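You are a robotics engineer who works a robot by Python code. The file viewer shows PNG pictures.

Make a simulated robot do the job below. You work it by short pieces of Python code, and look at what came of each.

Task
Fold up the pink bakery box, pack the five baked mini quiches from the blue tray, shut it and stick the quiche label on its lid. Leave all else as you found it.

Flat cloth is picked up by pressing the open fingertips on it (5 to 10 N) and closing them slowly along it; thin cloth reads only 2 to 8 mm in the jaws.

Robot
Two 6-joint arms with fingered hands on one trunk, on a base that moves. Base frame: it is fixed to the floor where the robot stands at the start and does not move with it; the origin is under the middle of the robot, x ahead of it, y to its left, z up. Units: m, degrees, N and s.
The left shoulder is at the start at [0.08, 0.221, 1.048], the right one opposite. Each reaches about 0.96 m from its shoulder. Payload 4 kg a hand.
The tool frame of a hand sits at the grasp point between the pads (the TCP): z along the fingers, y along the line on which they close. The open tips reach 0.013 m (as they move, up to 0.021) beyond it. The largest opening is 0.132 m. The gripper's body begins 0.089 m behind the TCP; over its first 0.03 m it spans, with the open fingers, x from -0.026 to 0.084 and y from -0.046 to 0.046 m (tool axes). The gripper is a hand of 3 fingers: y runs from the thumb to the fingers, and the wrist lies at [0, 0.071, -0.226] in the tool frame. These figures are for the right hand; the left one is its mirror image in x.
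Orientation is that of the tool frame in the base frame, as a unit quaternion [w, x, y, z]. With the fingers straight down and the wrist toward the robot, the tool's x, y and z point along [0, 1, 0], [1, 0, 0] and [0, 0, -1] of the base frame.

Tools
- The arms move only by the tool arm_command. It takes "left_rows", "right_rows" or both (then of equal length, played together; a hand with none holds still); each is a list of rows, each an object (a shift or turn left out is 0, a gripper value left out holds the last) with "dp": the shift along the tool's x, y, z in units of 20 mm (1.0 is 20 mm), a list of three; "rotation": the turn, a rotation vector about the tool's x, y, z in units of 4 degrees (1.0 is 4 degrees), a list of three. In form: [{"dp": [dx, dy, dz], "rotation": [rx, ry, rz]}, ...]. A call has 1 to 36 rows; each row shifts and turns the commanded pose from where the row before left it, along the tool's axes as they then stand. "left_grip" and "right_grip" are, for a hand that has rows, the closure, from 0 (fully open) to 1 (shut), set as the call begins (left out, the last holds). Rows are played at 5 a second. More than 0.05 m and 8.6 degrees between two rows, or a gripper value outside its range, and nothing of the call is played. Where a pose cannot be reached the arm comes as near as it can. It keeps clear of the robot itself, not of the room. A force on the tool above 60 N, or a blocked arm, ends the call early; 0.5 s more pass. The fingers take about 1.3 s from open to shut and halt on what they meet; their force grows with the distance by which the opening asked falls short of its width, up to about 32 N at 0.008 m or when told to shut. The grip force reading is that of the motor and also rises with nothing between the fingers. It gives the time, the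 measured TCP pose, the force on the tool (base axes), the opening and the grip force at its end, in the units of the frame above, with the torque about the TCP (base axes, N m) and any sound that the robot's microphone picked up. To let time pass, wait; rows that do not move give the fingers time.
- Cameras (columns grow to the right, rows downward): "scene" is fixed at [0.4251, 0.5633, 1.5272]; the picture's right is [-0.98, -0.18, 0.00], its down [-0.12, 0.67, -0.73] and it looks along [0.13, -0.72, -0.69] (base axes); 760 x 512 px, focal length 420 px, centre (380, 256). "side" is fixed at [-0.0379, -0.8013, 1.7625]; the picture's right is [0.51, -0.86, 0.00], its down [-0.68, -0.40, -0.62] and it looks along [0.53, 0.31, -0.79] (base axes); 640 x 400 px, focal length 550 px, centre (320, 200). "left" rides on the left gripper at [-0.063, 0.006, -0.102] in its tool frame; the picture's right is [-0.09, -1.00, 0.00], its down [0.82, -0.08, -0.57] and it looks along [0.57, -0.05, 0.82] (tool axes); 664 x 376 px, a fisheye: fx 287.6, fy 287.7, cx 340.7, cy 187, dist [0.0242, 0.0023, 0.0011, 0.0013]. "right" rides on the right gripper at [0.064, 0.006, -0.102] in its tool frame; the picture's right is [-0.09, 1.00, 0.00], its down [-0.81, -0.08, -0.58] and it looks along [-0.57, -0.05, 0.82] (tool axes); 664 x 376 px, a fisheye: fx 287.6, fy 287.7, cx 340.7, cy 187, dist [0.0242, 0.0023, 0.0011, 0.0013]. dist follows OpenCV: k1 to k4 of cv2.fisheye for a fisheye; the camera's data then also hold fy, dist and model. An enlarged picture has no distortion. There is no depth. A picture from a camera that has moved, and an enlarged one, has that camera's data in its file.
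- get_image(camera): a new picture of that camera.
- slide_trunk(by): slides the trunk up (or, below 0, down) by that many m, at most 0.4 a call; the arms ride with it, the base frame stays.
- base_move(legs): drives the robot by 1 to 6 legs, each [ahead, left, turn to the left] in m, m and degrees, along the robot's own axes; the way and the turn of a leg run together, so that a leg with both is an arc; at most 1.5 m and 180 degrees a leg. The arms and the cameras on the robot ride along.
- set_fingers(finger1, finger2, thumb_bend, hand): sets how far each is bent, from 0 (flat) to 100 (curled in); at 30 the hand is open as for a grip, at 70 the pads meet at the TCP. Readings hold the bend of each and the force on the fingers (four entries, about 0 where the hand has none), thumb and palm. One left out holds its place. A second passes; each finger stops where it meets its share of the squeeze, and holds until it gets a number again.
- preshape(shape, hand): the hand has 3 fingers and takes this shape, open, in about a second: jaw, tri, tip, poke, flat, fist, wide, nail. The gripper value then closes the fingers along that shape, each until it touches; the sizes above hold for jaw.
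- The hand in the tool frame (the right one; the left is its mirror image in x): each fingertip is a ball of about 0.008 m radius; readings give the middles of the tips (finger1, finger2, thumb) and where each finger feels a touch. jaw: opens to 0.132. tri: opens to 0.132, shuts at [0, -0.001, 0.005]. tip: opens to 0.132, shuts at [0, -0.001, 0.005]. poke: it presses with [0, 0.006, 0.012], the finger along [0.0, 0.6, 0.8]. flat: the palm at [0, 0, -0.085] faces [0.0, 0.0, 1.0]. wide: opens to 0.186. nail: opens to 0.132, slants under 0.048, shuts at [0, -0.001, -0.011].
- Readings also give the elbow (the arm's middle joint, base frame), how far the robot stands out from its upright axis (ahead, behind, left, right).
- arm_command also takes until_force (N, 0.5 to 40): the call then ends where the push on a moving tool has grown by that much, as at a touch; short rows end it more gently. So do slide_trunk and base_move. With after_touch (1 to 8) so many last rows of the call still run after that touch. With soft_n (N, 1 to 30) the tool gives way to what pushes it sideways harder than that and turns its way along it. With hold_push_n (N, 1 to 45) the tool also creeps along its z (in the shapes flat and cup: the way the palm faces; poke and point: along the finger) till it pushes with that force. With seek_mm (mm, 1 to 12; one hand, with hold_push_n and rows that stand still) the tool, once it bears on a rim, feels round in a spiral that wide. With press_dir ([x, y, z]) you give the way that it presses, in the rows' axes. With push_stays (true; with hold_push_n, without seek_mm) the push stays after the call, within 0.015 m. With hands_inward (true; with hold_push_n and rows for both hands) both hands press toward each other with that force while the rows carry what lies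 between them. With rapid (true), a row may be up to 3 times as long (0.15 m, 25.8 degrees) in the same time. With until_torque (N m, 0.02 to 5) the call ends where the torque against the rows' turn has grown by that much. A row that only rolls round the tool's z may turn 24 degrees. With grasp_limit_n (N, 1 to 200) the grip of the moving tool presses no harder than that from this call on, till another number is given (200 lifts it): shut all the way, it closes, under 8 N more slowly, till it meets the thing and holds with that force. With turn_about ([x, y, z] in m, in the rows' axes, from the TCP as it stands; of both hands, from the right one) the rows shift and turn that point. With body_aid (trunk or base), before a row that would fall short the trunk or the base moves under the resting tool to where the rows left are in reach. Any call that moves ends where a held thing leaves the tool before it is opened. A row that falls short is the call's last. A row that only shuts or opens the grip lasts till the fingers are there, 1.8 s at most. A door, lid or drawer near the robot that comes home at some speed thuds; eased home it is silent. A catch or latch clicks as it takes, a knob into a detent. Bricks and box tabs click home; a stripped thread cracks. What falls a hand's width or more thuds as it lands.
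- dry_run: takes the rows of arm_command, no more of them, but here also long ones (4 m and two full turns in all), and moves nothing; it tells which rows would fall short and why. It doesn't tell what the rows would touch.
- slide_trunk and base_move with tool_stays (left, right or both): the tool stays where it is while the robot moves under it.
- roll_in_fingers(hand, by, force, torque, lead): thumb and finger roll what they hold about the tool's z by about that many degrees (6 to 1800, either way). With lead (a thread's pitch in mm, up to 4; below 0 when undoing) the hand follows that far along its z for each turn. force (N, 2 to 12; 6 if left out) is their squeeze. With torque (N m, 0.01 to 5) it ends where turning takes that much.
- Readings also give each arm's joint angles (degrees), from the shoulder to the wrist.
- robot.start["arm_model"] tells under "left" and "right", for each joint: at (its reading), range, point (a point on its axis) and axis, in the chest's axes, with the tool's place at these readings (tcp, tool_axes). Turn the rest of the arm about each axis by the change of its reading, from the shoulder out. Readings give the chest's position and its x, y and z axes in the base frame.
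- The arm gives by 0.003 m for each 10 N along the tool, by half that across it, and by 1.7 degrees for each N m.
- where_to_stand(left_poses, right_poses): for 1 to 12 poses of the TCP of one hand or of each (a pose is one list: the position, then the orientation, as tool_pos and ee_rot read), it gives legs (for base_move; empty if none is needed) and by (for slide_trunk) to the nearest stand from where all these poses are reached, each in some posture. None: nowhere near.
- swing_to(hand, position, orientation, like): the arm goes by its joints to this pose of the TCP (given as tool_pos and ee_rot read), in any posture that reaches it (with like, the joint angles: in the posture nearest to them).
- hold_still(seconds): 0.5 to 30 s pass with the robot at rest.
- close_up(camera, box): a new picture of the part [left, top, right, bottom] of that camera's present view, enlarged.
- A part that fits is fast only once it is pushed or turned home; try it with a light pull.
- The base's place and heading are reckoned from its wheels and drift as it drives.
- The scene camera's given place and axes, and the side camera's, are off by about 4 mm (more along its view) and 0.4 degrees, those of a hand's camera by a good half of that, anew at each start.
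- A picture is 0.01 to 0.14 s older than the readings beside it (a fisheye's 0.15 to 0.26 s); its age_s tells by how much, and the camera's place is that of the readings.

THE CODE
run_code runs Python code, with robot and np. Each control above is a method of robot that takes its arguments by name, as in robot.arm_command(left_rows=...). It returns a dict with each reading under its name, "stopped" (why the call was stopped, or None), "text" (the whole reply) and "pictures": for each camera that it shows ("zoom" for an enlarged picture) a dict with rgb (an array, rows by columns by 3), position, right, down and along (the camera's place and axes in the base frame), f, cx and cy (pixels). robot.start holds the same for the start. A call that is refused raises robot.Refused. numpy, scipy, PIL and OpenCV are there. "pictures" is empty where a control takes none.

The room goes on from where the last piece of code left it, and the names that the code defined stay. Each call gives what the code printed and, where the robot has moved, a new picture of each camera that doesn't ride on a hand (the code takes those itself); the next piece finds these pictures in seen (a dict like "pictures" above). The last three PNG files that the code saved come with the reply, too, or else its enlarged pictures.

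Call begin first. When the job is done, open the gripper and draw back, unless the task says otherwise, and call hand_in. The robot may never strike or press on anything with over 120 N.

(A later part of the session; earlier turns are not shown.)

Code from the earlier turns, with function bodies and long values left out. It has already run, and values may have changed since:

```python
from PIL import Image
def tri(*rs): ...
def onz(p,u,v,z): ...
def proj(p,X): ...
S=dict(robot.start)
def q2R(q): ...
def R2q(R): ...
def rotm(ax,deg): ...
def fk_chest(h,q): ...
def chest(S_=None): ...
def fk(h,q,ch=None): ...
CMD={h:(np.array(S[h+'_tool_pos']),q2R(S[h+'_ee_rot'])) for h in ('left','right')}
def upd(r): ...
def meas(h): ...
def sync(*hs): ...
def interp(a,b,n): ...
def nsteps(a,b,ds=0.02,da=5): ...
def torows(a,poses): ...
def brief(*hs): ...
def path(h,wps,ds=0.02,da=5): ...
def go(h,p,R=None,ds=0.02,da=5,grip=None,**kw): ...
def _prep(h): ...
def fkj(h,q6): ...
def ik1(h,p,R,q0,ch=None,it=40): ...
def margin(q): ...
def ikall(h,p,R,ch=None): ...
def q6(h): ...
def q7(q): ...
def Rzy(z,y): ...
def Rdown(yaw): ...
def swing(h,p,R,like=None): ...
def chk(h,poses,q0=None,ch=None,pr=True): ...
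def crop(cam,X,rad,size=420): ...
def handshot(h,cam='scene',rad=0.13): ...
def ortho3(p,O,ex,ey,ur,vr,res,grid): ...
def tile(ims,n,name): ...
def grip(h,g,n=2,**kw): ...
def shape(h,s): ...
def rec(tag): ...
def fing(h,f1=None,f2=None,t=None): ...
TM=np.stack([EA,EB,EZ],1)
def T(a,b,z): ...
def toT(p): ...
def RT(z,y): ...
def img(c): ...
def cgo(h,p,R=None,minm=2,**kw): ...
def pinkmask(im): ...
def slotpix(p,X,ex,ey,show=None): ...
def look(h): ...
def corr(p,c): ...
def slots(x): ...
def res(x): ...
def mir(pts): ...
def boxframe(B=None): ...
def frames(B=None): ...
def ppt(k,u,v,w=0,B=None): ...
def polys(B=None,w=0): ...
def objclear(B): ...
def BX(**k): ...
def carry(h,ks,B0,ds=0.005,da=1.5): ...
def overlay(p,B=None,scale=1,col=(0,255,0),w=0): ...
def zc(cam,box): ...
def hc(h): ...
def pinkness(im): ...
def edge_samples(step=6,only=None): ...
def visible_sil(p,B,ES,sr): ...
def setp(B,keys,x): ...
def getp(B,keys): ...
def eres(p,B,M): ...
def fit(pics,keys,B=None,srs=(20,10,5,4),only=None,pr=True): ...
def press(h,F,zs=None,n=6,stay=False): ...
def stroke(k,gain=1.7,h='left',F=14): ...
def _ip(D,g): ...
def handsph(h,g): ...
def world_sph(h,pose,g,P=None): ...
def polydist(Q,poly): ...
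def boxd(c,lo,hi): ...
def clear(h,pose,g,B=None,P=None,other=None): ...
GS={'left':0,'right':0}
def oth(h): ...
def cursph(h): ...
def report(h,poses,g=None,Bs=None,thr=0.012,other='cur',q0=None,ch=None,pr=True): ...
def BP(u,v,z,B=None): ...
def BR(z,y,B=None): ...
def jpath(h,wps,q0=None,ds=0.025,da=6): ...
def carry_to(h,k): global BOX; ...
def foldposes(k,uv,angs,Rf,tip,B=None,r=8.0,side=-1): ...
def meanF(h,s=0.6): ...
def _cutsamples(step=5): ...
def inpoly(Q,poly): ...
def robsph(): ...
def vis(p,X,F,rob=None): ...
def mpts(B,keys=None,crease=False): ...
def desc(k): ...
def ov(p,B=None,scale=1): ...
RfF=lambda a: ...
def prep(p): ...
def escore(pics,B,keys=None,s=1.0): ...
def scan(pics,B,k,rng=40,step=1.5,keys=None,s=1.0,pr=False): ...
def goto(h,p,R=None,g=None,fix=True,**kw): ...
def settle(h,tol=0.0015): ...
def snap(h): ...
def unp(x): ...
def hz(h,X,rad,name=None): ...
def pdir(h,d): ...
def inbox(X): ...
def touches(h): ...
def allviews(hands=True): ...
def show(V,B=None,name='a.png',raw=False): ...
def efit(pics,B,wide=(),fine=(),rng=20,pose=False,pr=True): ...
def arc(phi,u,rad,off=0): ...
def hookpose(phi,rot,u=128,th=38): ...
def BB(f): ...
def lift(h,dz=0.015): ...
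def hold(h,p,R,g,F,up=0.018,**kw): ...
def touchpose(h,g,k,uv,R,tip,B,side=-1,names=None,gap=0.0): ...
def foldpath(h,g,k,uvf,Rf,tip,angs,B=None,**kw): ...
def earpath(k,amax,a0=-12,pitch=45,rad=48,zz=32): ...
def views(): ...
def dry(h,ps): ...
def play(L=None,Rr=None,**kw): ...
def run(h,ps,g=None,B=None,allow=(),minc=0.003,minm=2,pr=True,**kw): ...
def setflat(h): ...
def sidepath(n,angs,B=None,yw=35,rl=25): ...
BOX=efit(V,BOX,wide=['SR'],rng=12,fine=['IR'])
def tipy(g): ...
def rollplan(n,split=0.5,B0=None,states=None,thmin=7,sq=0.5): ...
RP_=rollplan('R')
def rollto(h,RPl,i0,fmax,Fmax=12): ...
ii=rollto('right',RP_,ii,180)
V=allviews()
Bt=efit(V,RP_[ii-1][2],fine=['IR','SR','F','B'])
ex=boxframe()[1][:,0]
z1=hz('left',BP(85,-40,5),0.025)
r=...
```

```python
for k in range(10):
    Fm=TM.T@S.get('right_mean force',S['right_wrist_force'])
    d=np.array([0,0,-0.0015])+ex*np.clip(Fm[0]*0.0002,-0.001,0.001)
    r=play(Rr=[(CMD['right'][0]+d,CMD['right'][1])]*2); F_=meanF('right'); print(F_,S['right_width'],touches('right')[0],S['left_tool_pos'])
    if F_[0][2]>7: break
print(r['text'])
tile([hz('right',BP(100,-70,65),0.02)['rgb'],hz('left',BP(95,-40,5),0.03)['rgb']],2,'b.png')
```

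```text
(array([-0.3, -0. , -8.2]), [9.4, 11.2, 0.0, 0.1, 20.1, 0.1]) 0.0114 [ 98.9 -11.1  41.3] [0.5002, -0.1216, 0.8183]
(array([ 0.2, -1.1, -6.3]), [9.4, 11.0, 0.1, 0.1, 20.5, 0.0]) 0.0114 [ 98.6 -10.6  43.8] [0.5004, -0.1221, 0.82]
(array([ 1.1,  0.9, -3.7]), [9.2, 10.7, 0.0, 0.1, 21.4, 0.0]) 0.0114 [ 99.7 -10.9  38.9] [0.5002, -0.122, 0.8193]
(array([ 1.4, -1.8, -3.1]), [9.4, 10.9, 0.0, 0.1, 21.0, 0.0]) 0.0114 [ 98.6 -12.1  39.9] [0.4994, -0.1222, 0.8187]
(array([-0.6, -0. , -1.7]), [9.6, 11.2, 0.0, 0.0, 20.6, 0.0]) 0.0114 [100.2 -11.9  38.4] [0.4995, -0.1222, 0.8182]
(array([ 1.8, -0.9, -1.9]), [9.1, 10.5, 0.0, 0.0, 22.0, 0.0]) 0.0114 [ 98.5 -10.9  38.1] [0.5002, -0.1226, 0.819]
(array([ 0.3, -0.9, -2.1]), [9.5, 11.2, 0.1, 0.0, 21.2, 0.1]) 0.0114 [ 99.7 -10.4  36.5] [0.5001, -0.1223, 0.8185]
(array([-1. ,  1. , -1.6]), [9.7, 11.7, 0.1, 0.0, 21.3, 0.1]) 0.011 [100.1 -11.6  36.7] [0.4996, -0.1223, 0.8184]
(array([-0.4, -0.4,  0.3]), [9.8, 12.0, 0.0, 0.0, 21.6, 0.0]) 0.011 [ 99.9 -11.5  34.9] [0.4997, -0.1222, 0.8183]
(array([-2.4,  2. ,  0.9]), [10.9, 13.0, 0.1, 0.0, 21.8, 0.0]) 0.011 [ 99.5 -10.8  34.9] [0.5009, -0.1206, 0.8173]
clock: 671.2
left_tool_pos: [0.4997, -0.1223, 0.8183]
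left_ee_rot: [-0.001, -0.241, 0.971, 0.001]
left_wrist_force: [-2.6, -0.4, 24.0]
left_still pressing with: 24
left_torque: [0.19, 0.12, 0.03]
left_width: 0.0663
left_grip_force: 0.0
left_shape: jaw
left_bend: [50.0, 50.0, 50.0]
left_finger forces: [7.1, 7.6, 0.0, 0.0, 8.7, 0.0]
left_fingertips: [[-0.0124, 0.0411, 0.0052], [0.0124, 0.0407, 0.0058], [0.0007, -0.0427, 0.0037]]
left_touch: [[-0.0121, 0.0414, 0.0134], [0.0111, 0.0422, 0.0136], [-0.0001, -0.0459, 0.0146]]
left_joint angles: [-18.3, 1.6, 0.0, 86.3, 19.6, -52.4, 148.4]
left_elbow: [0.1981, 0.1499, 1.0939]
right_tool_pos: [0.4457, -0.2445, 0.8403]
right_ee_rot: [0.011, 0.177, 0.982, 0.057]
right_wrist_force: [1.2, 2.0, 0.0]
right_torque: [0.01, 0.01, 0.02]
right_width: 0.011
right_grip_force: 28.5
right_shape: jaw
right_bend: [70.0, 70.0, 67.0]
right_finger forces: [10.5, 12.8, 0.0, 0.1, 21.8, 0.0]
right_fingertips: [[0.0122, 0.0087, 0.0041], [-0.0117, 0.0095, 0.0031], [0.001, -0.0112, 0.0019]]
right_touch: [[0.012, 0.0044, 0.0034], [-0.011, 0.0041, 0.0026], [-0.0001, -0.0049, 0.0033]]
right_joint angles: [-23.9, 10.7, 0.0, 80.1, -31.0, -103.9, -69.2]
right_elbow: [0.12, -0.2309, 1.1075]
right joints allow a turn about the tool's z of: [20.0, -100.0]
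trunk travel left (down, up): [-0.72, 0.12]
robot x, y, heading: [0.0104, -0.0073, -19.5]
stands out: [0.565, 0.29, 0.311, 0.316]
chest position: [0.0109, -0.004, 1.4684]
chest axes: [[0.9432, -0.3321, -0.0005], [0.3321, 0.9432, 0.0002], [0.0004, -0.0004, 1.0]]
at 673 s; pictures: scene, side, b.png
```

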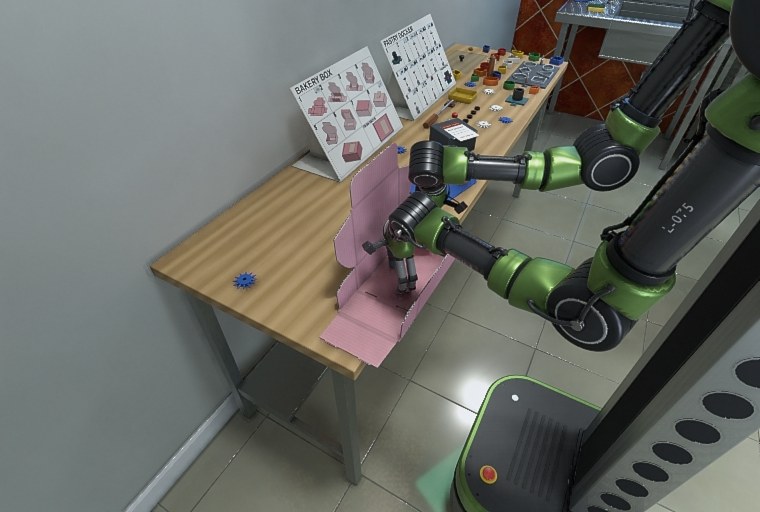

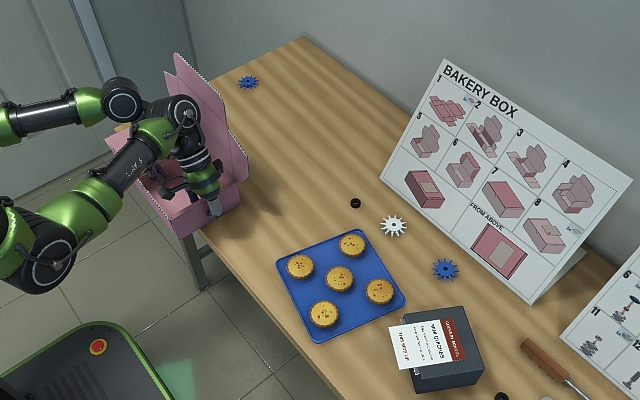

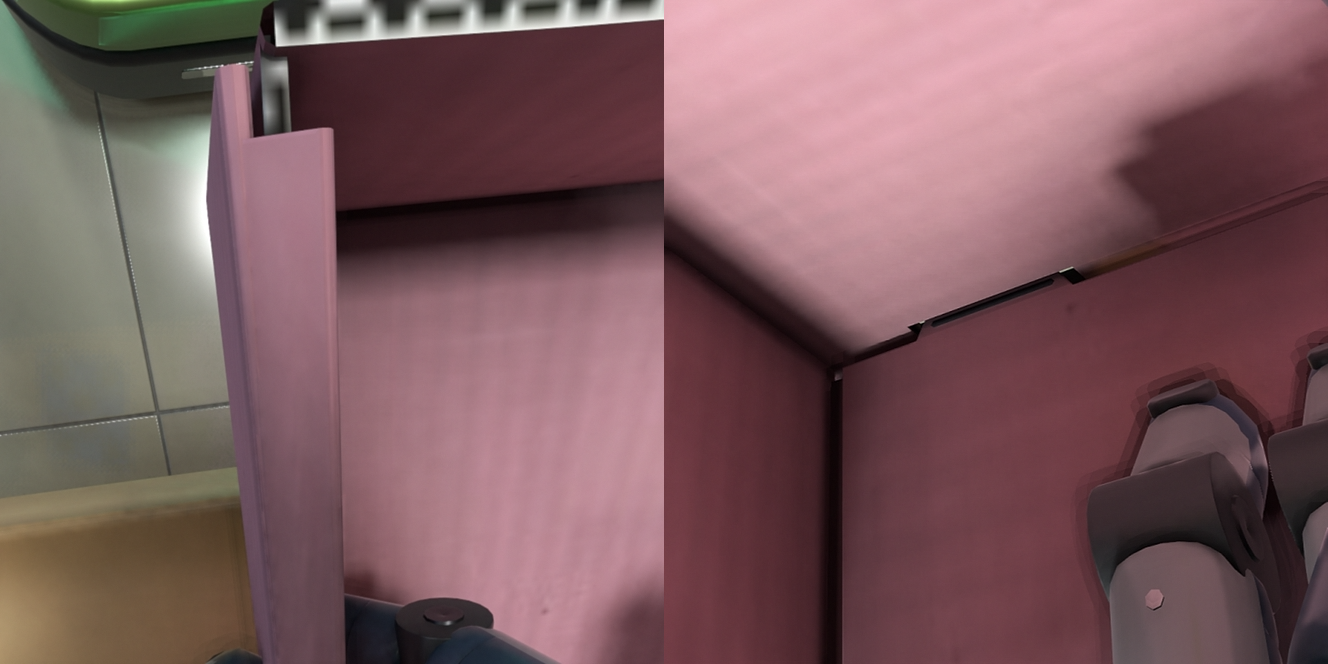

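```python
_upd0=upd
SEENKEYS=set(S.keys())
def upd(r):
    for k,v in r.items():
        if k!='pictures':
            S[k]=v
            if k not in SEENKEYS: print('NEW KEY',k,v); SEENKEYS.add(k)
    for l in r['text'].split('\n'):
        if any(w in l.lower() for w in('sound','click','thud','crack','heard','microph')): print('SOUND:',l)
    return r
print(sorted(SEENKEYS))
for k in range(6):
    Fm=TM.T@S.get('right_mean force',S['right_wrist_force'])
    d=np.array([0,0,-0.001])+ex*np.clip(Fm[0]*0.0002,-0.001,0.001)
    r=play(Rr=[(CMD['right'][0]+d,CMD['right'][1])]*2); F_=meanF('right'); print(F_,S['right_width'],touches('right')[0])
    if F_[0][2]>9: break
tile([hz('right',BP(100,-70,65),0.02)['rgb'],hz('left',BP(95,-40,5),0.03)['rgb']],2,'b.png')
```

```text
['arm_model', 'chest axes', 'chest position', 'clock', "left joints allow a turn about the tool's z of", 'left_bend', 'left_ee_rot', 'left_elbow', 'left_finger forces', 'left_fingertips', 'left_grip_force', 'left_joint angles', 'left_mean force', 'left_shape', 'left_still pressing with', 'left_tool_pos', 'left_torque', 'left_touch', 'left_width', 'left_wrist_force', 'pictures', 'right hand out of reach, approached as far as the arm can', "right joints allow a turn about the tool's z of", 'right_bend', 'right_ee_rot', 'right_elbow', 'right_finger forces', 'right_fingertips', 'right_grip_force', 'right_joint angles', 'right_mean force', 'right_shape', 'right_tool_pos', 'right_torque', 'right_touch', 'right_width', 'right_wrist_force', 'robot x, y, heading', 'stands out', 'stopped', 'stopped in row 10 (right hand)', 'stopped in row 12 (right hand)', 'stopped in row 3 (left hand)', 'stopped in row 4 (left hand)', 'stopped in row 6 (left hand)', 'stopped in row 7 (left hand)', 'stopped in row 8 (left hand)', 'stopped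 in row 9 (left hand)', 'text', 'trunk travel left (down, up)']
(array([0.6, 0.4, 2.5]), [10.8, 13.2, 0.0, 0.0, 23.8, 0.0]) 0.011 [ 99.4 -12.   34.9]
(array([ 0.1, -0.3,  4.6]), [11.0, 13.5, 0.0, 0.0, 24.8, 0.0]) 0.0111 [ 99.1 -10.4  34.7]
(array([ 0. , -0.1,  7.1]), [11.2, 13.8, 0.0, 0.0, 25.4, 0.0]) 0.0114 [ 99.4 -10.8  35. ]
(array([ 0.8, -0.8,  9.6]), [11.5, 14.0, 0.0, 0.0, 26.1, 0.0]) 0.0113 [100.  -10.6  34.2]
at 680 s; pictures: scene, side, b.png
```

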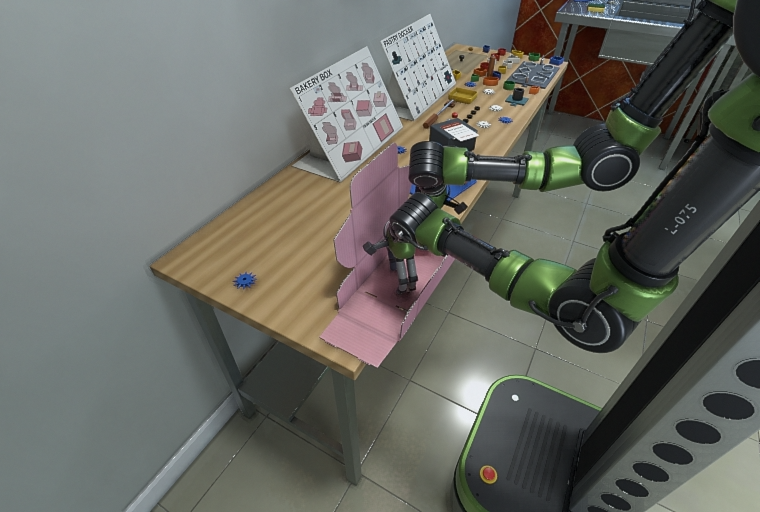

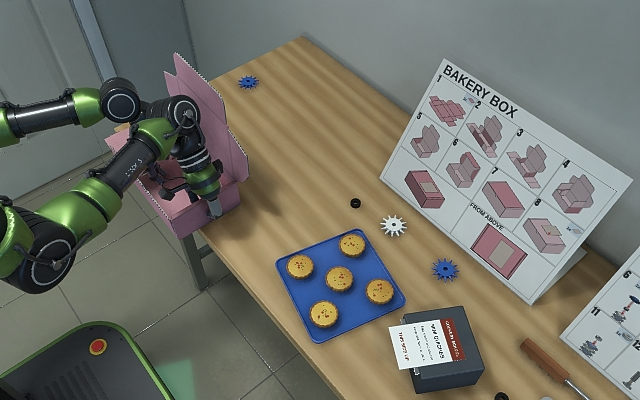

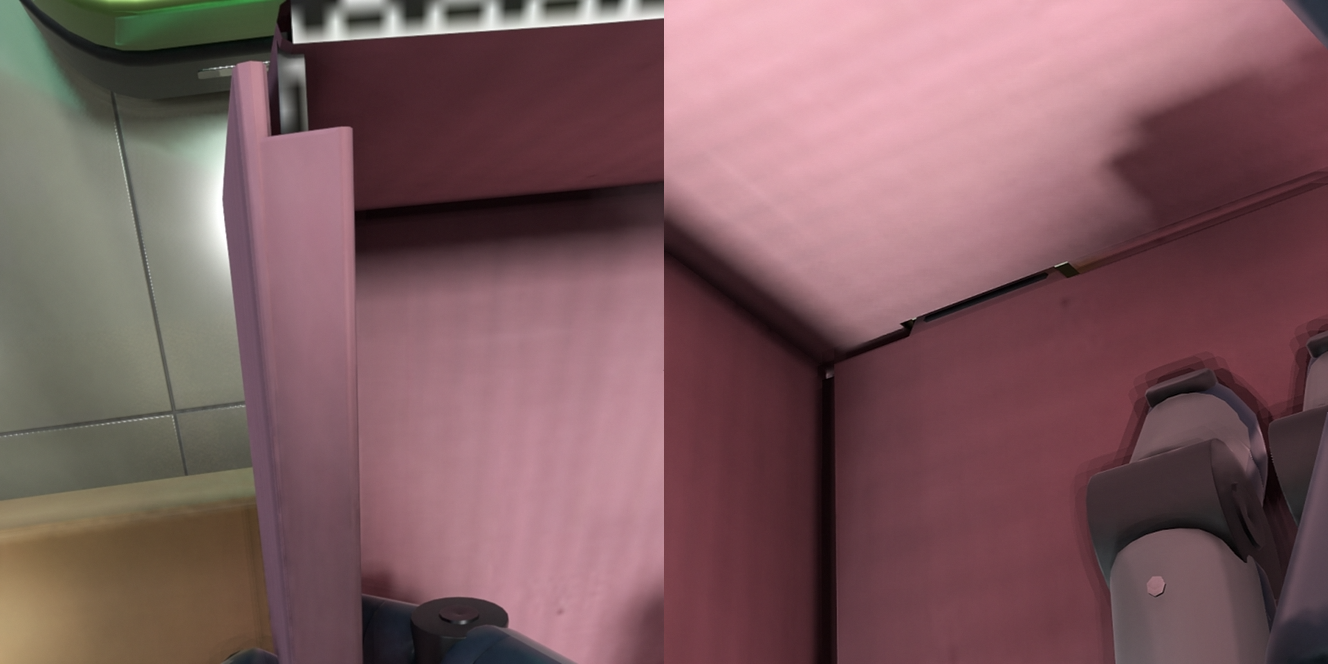

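```python
play(Rr=[(CMD['right'][0]+[0,0,0.002],CMD['right'][1])]*2)
grip('right',0.8,n=4); GS['right']=0.8; print(meanF('right'),S['right_width'])
upd(robot.hold_still(seconds=2)); print(meanF('right'))
tile([hz('right',BP(100,-70,65),0.02)['rgb'],hz('left',BP(95,-40,5),0.03)['rgb']],2,'b.png')
```

```text
NEW KEY heard click, click
SOUND: heard: click, click
SOUND: heard: click, click
(array([ 0. , -0.4, -0.5]), [0.0, 0.1, 0.0, 0.0, 0.0, 0.0]) 0.026
(array([ 0.4,  0.7, -0.4]), [0.0, 0.0, 0.0, 0.1, 0.1, 0.1])
at 687 s; pictures: scene, side, b.png
```

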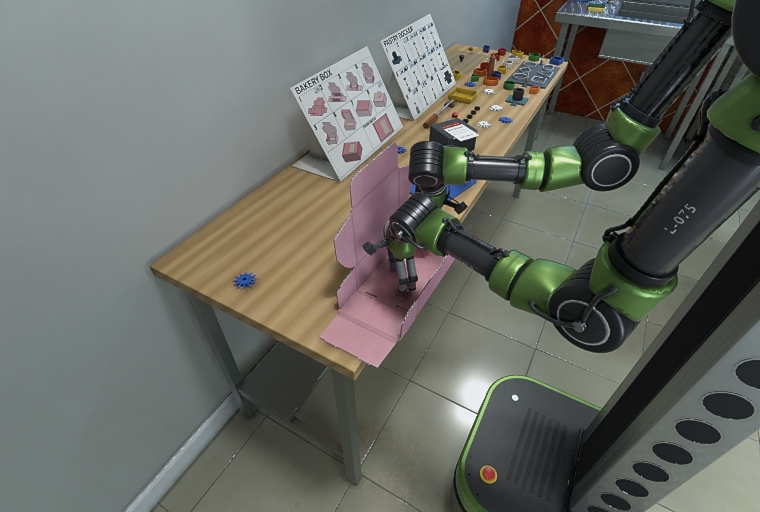

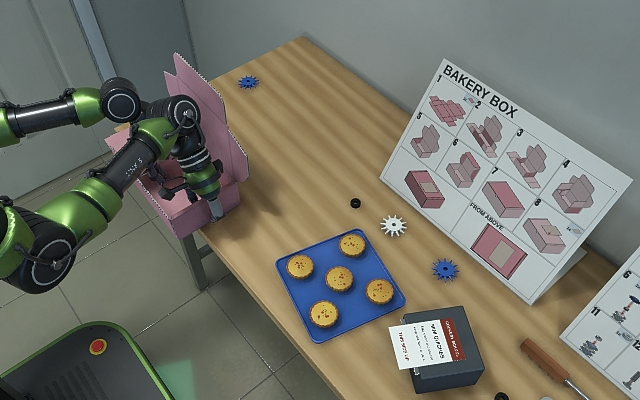

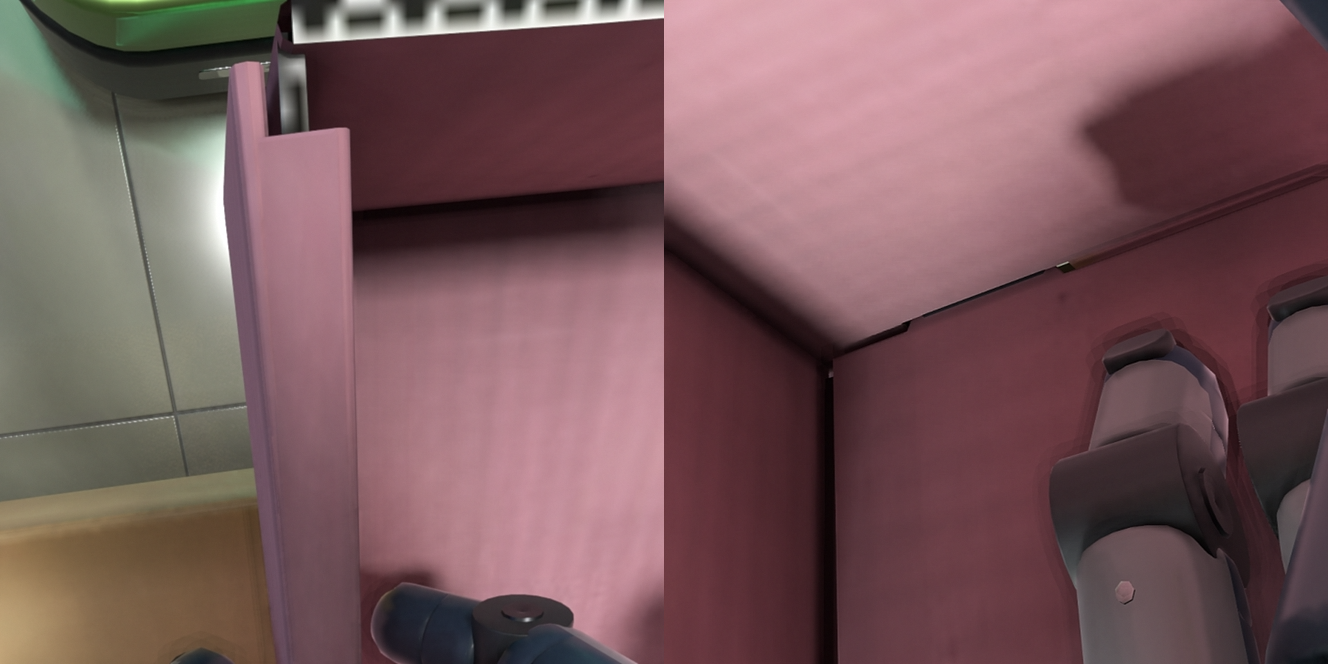

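```python
BOX['ang'].update(SR=90,TR=90,IR=90,eBR=90,eFR=90,B=86,F=86)
sync('right'); grip('right',0.6,n=2); GS['right']=0.6
goto('right',CMD['right'][0]+[0,0,0.085],allow=('IR','SR','TR','eBR','eFR'))
goto('right',BP(230,-50,150),boxframe()[1]@rotm([1,0,0],25)@rotm([0,1,0],20)@Rzy([0,0,-1],[-1,0,0]))
lift('left'); goto('left',BP(-40,-5,115)); goto('left',BP(-250,-50,150),boxframe()[1]@rotm([1,0,0],25)@Rzy([0,0,-1],[-1,0,0]))
V=allviews(); BOX=efit(V,BOX,pose=True,wide=['B','F'],rng=6,fine=['lid','dR','dL','eBL','eFL','SR']); show(V)
Image.fromarray(crop('scene',BP(60,0,40),0.13)['rgb']).save('b.png')
```

```text
Traceback (most recent call last):
  File "code78", line 3, in <module>
    goto('right',CMD['right'][0]+[0,0,0.085],allow=('IR','SR','TR','eBR','eFR'))
    ~~~~^^^^^^^^^^^^^^^^^^^^^^^^^^^^^^^^^^^^^^^^^^^^^^^^^^^^^^^^^^^^^^^^^^^^^^^^
  File "code40", line 3, in goto
    r=run(h,path(h,[(p,R)],**pk),g,**kw)
  File "code62", line 24, in run
    if w<minm or bad: raise RuntimeError('not played: margin %.0f, %s'%(w,bad))
                      ^^^^^^^^^^^^^^^^^^^^^^^^^^^^^^^^^^^^^^^^^^^^^^^^^^^^^^^^^
RuntimeError: not played: margin -0, {}
at 688 s; pictures: scene, side
```

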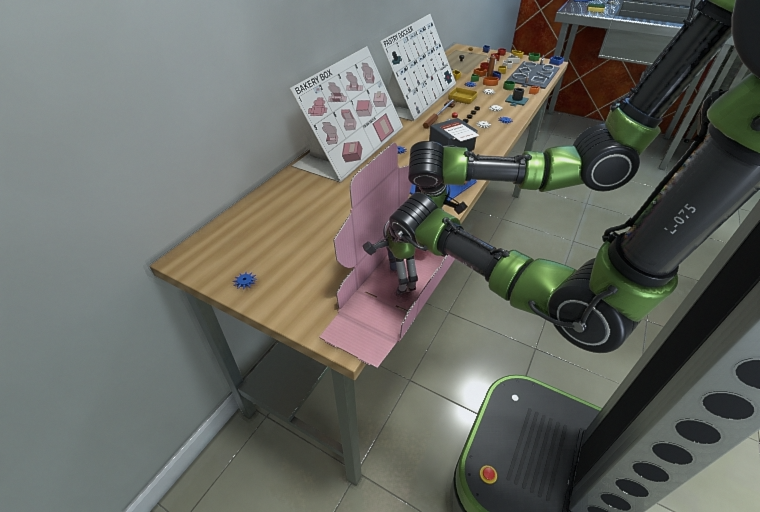

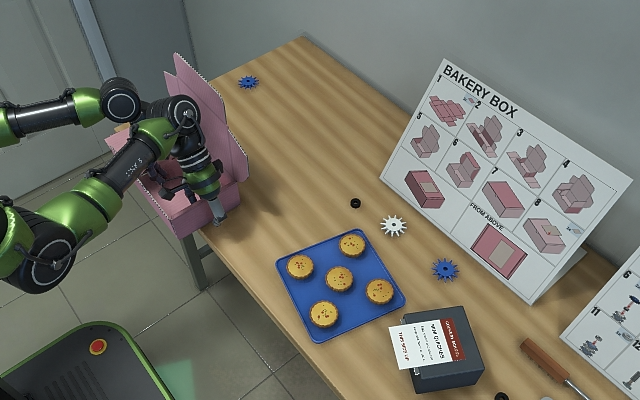

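```python
goto('right',CMD['right'][0]+[0,0,0.080],boxframe()[1]@rotm([1,0,0],15)@rotm([0,1,0],15)@Rzy([0,0,-1],[-1,0,0]),pr=True)
goto('right',BP(230,-50,140),boxframe()[1]@rotm([1,0,0],30)@rotm([0,1,0],25)@Rzy([0,0,-1],[-1,0,0]))
lift('left'); goto('left',BP(-40,-5,115)); goto('left',BP(-250,-50,150),boxframe()[1]@rotm([1,0,0],25)@Rzy([0,0,-1],[-1,0,0]))
V=allviews(); BOX=efit(V,BOX,pose=True,wide=['B','F'],rng=6,fine=['lid','dR','dL','eBL','eFL','SR']); show(V)
Image.fromarray(crop('scene',BP(60,0,40),0.13)['rgb']).save('b.png')
```

```text
right worst margin 11.6 end q [ -23.    1.  105.  -29. -101.  -70.] min elbow z 1.092 min wrist z 1.093 min|q5| 101
   n=4 maxdq=7 near: {'other': '37 f2_0/palm @0'}
efit {'a': 295.3, 'b': 33.2, 'yaw': -1.2, 'B': 88.1, 'F': 86.8, 'lid': 0.1, 'dR': 3.2, 'dL': -0.9, 'eBL': 1.5, 'eFL': -0.5, 'SR': 92.5}
at 700 s; pictures: scene, side, a.png, b.png
```

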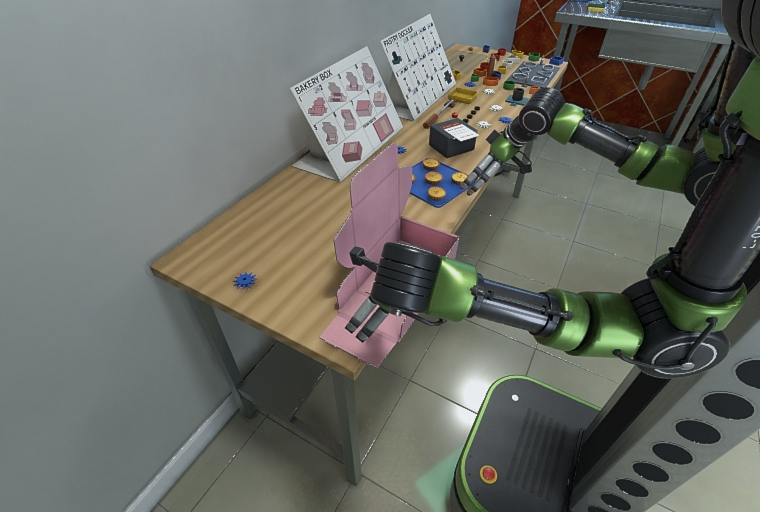

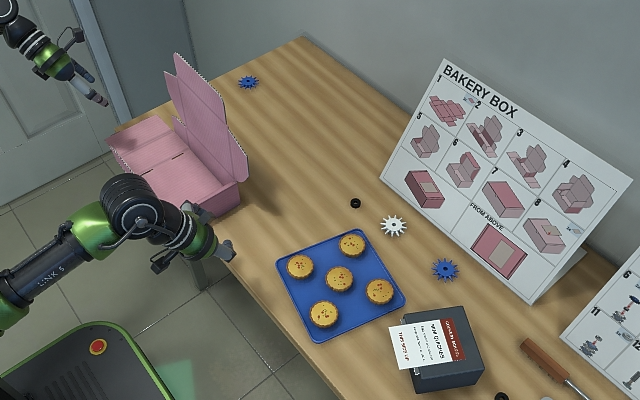

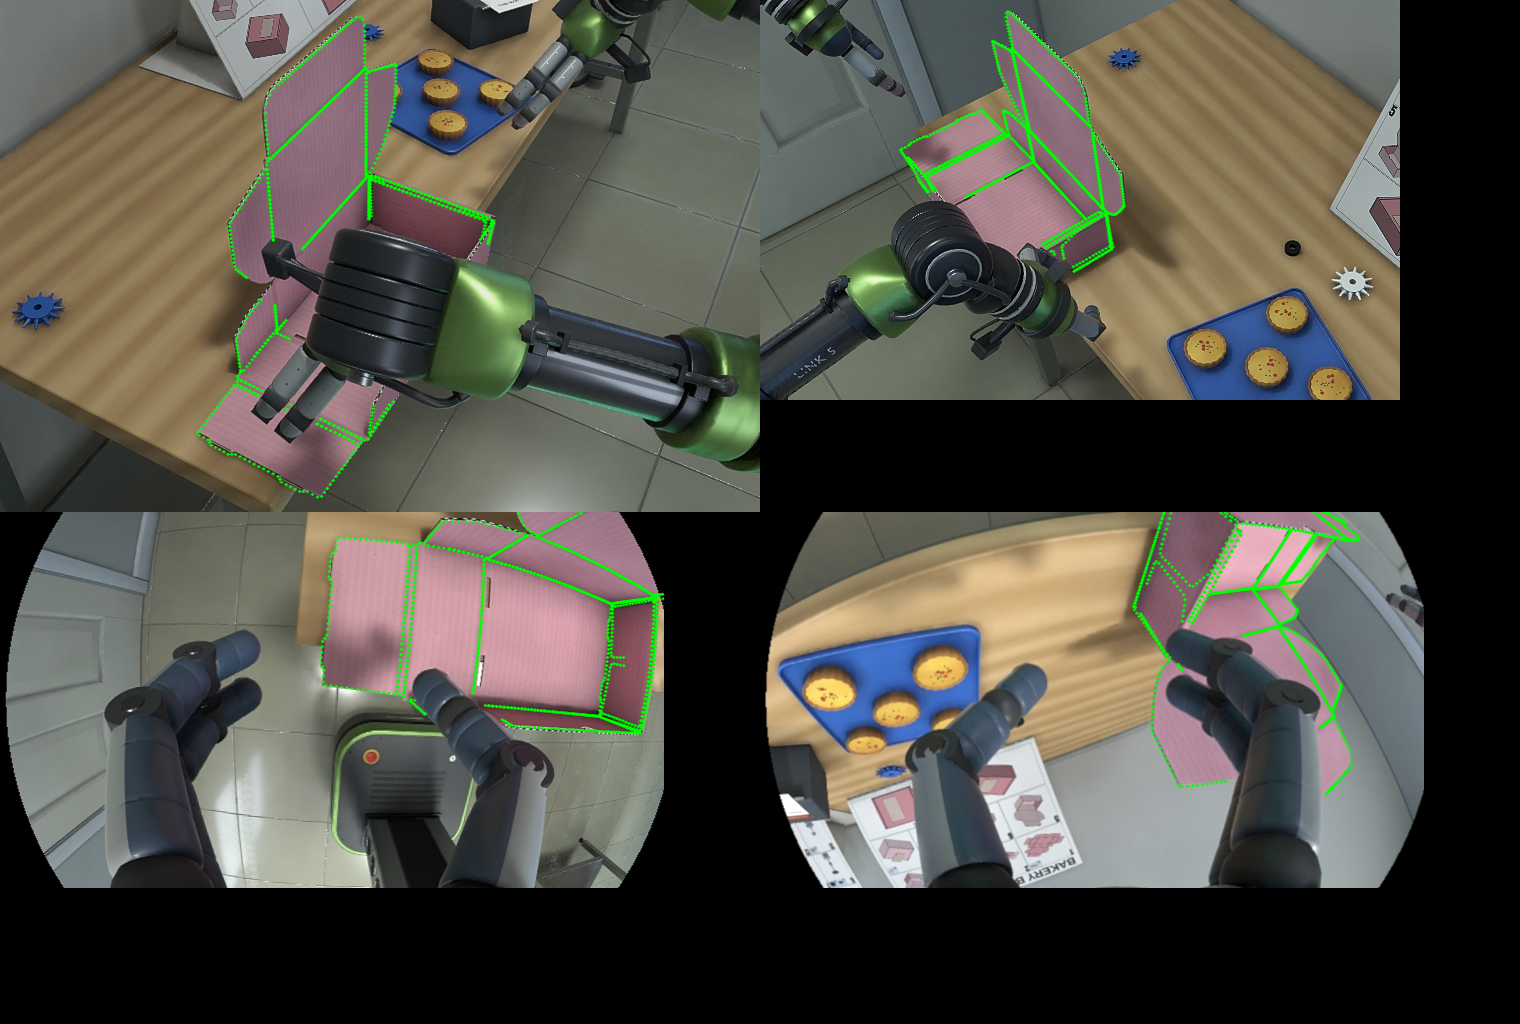

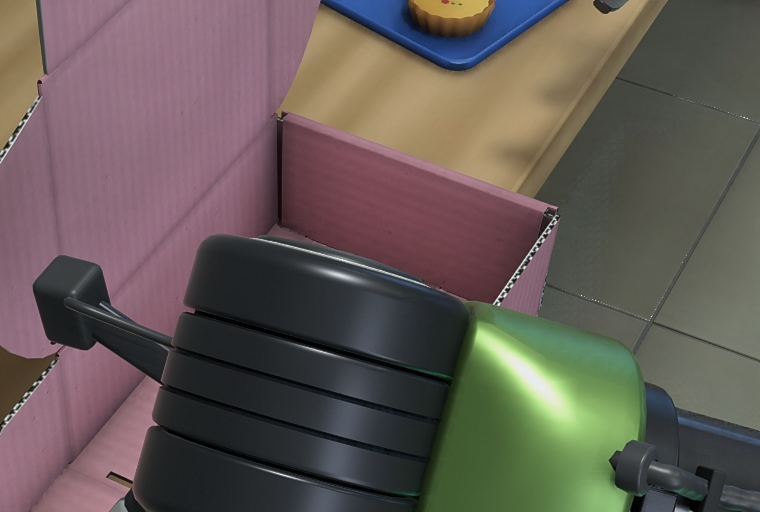

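```python
BOX['ang'].update(SR=90,eBL=0,eFL=0,dL=0,lid=0)
def Rfw(roll,pitch=35): return TM@rotm([1,0,0],-pitch)@rotm([0,1,0],roll)@Rzy([0,1,0],[0,0,1])
def tryrun(h,cands,**kw):
    for ps in cands:
        try: return run(h,ps,**kw)
        except RuntimeError as e:
            if 'not played' not in str(e): raise
            print(str(e)[:150])
    raise RuntimeError('no candidate')
RhR=boxframe()[1]@rotm([0,0,1],-48)@Rzy([0,0,-1],[1,0,0])
tryrun('right',[path('right',[(BP(280,-20,z),Rfw(-70,pt)),(BP(270,-10,z),Rfw(0,pt)),(BP(240,-20,z),Rfw(70,pt)),(BP(200,-30,130),RhR@rotm([1,0,0],0))]) for z,pt in((130,35),(110,25),(150,20))])
tryrun('left',[path('left',[(BP(-250,-20,z),Rfw(-70,pt)),(BP(-260,-10,z),Rfw(0,pt)),(BP(-260,-20,z),Rfw(70,pt)),(BP(-250,0,120),boxframe()[1]@rotm([0,1,0],-45)@Rzy([0,0,-1],[1,0,0]))]) for z,pt in((130,35),(110,25),(150,20))])
settle('left'); settle('right')
shape('left','jaw'); shape('left','flat'); upd(robot.hold_still(seconds=1.5)); GS['left']='flat'; setflat('left')
goto('right',BP(30,2,120),RhR,0.5,pr=True); hold('right',BP(30,6,13),RhR,0.5,24)
V=allviews(); BOX=efit(V,BOX,pose=True,fine=['B','F','eBL','eFL']); show(V)
```

```text
right worst margin 22.9 end q [  1.  -8. 115.  26. -77. 139.] min elbow z 1.092 min wrist z 1.082 min|q5| 64
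   n=54 maxdq=7 near: {}
left worst margin 12.4 end q [  20.   10.   90.    5. -103. -111.] min elbow z 1.091 min wrist z 1.082 min|q5| 63
   n=50 maxdq=9 near: {}
flat tip [0.     0.0254 0.0159]
right worst margin 9.5 end q [-24.   3. 102.  12. -67. 163.] min elbow z 1.091 min wrist z 1.148 min|q5| 67
   n=9 maxdq=3 near: {}
NEW KEY stopped in row 9 (right hand) the force on the tool changed by as much as was asked; the commanded pose now lies on the row's line, as far along as the tool got
NEW KEY right_still pressing with 24
hold right [29.3  6.2 14.9] [-5.2, 0.5, 24.8] [9.1, 7.0, 0.0, 0.1, 9.6, 0.0]
efit {'a': 293.9, 'b': 33.3, 'yaw': -1.2, 'B': 87.9, 'F': 91.5, 'eBL': 3.3, 'eFL': 5.9}
at 737 s; pictures: scene, side, a.png
```

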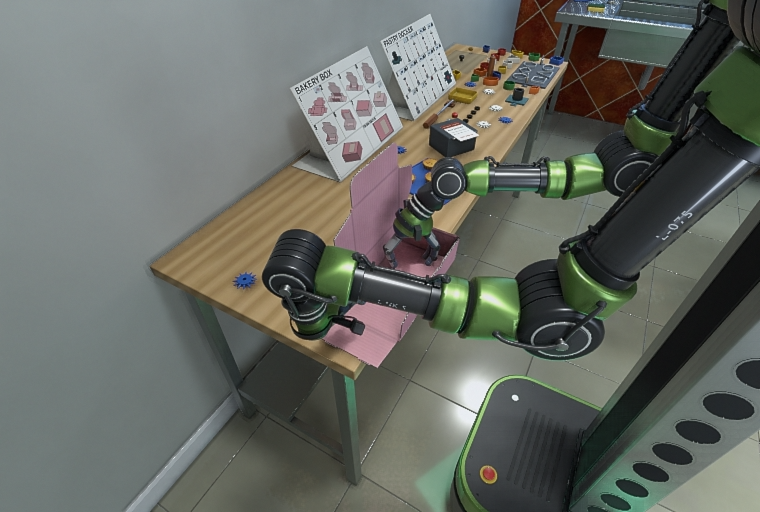

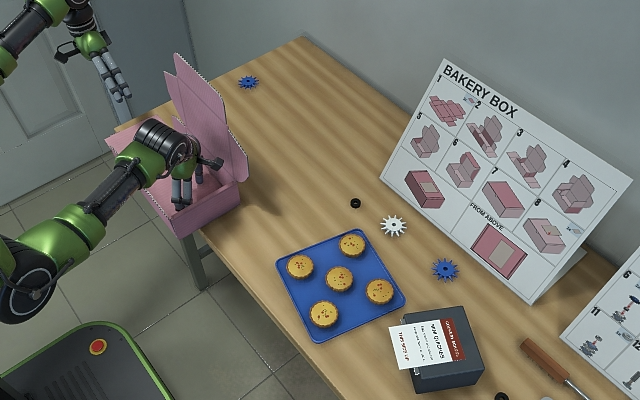

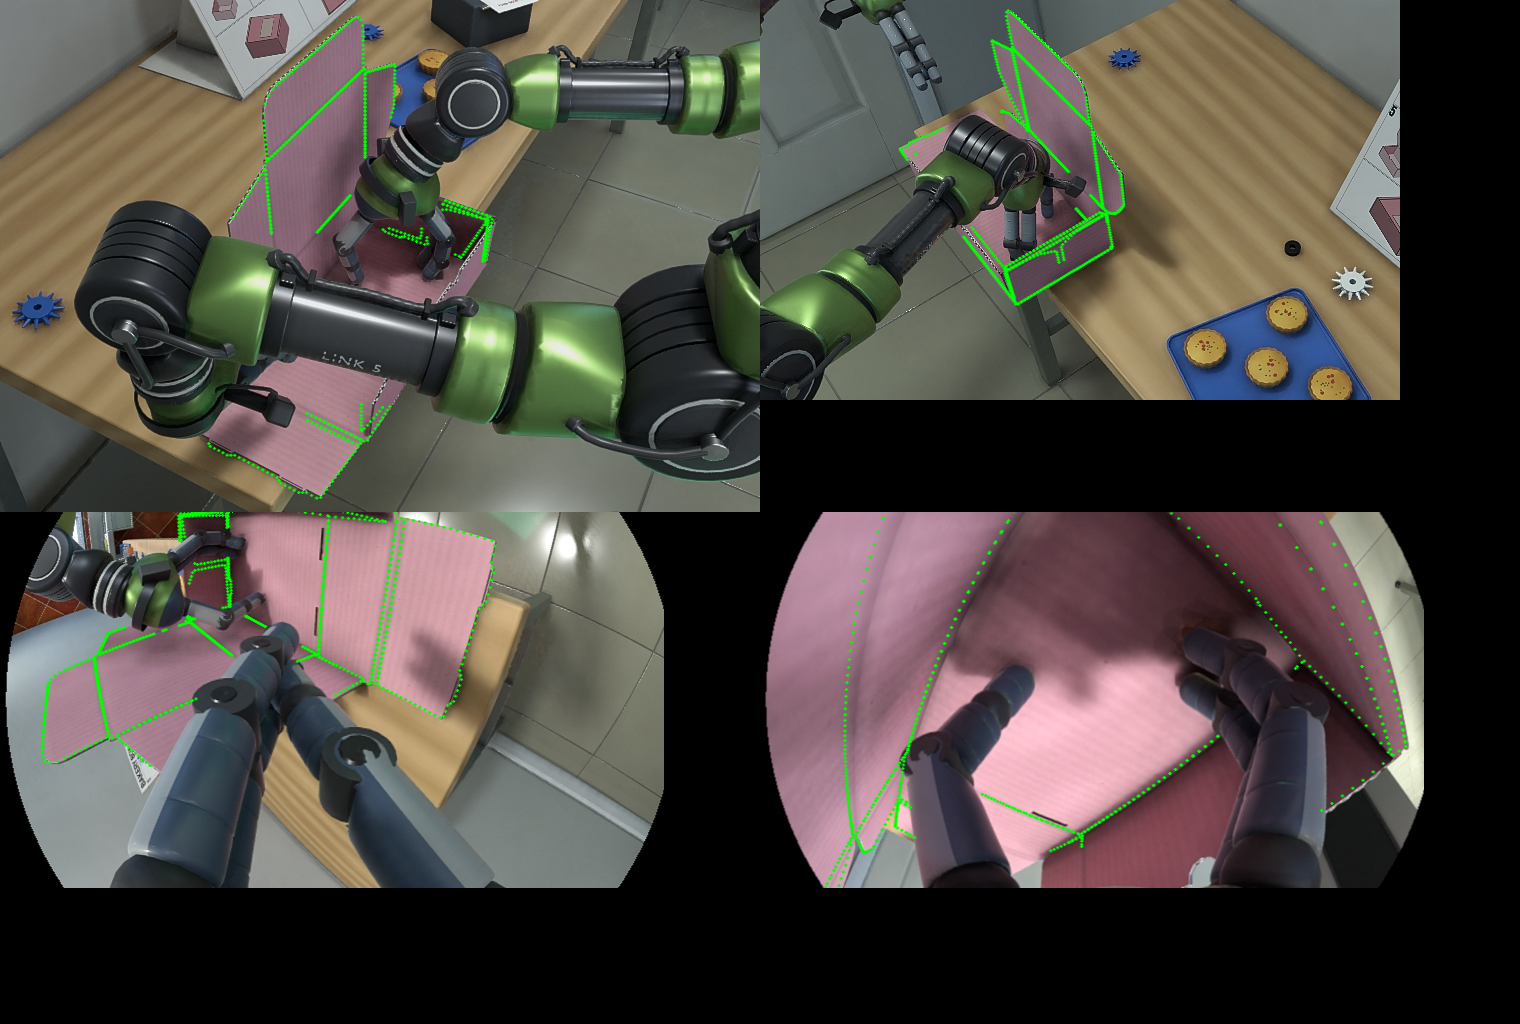

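```python
BOX['ang'].update(F=88,eBL=0,eFL=0); ex=boxframe()[1][:,0]
def doear(k,amax,a0=-12):
    s=1 if k[2]=='R' else -1; h='right' if s>0 else 'left'
    setflat(h); ps,Bs=earpath(k,amax,a0=a0)
    if a0<0: goto(h,ps[0][0]+s*0.05*ex+[0,0,0.04],ps[0][1])
    goto(h,*ps[0],allow=(k,))
    n=max(0,len(ps)-7)
    if n: run(h,ps[:n],B=Bs[:n],allow=(k,),minc=0.001)
    setflat(h); ps2,Bs2=earpath(k,amax,a0=a0)
    run(h,ps2[n:]+[ps2[-1]]*2,B=Bs2[n:]+[Bs2[-1]]*2,allow=(k,),minc=0.001); print(meanF(h),S[h+'_fingertips'][0])
    play(**{('L' if h=='left' else 'Rr'):ps2[-12:][::-1]}); BOX['ang'][k]=95
    run(h,path(h,[(CMD[h][0]+s*0.03*ex,None)]),allow=(k,),pr=False)
doear('eBL',129)
goto('left',BP(-235,-20,85),allow=('eBL',))
doear('eFL',131)
goto('left',BP(-215,-20,85),allow=('eFL',))
V=allviews(); BOX=efit(V,BOX,pose=True,wide=['eFL','eBL'],rng=12,fine=['B','F','dL']); show(V)
Image.fromarray(hz('left',BP(-105,0,30),0.075)['rgb']).save('b.png')
```

```text
flat tip [0.     0.0254 0.0159]
left worst margin 26.3 end q [  6.   9.  76.   5. -86. -93.] min elbow z 1.103 min wrist z 1.036 min|q5| 70
   n=22 maxdq=4 near: {'eBL': '-0 f1_tip @12'}
flat tip [0.     0.0254 0.0159]
left worst margin 29.1 end q [  3.   7.  80.   5. -86. -82.] min elbow z 1.099 min wrist z 1.039 min|q5| 86
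   n=9 maxdq=2 near: {'eBL': '-0 f2_tip @3'}
(array([-0.7, -1.5, -1.2]), [0.1, 0.0, 0.1, 0.0, 0.0, 0.1]) [-0.0122, 0.0251, 0.0163]
flat tip [0.     0.0246 0.0161]
left worst margin 26.6 end q [   6.    5.   82.    5.  -88. -104.] min elbow z 1.091 min wrist z 1.037 min|q5| 87
   n=23 maxdq=1 near: {'eFL': '-0 f2_1 @1'}
flat tip [0.     0.0239 0.0158]
left worst margin 27.0 end q [   2.    6.   80.    5.  -88. -106.] min elbow z 1.097 min wrist z 1.040 min|q5| 88
   n=9 maxdq=1 near: {'eBL': '11 f2_1 @4', 'eFL': '-0 f1_tip @3'}
(array([-1.1,  1.5, -0.1]), [0.1, 0.0, 0.0, 0.0, 0.0, 0.0]) [-0.0125, 0.0236, 0.0156]
efit {'a': 293.6, 'b': 32.6, 'yaw': -1.5, 'eFL': 98.5, 'eBL': 92.2, 'B': 87.7, 'F': 88.9, 'dL': 1.8}
at 774 s; pictures: scene, side, a.png, b.png
```

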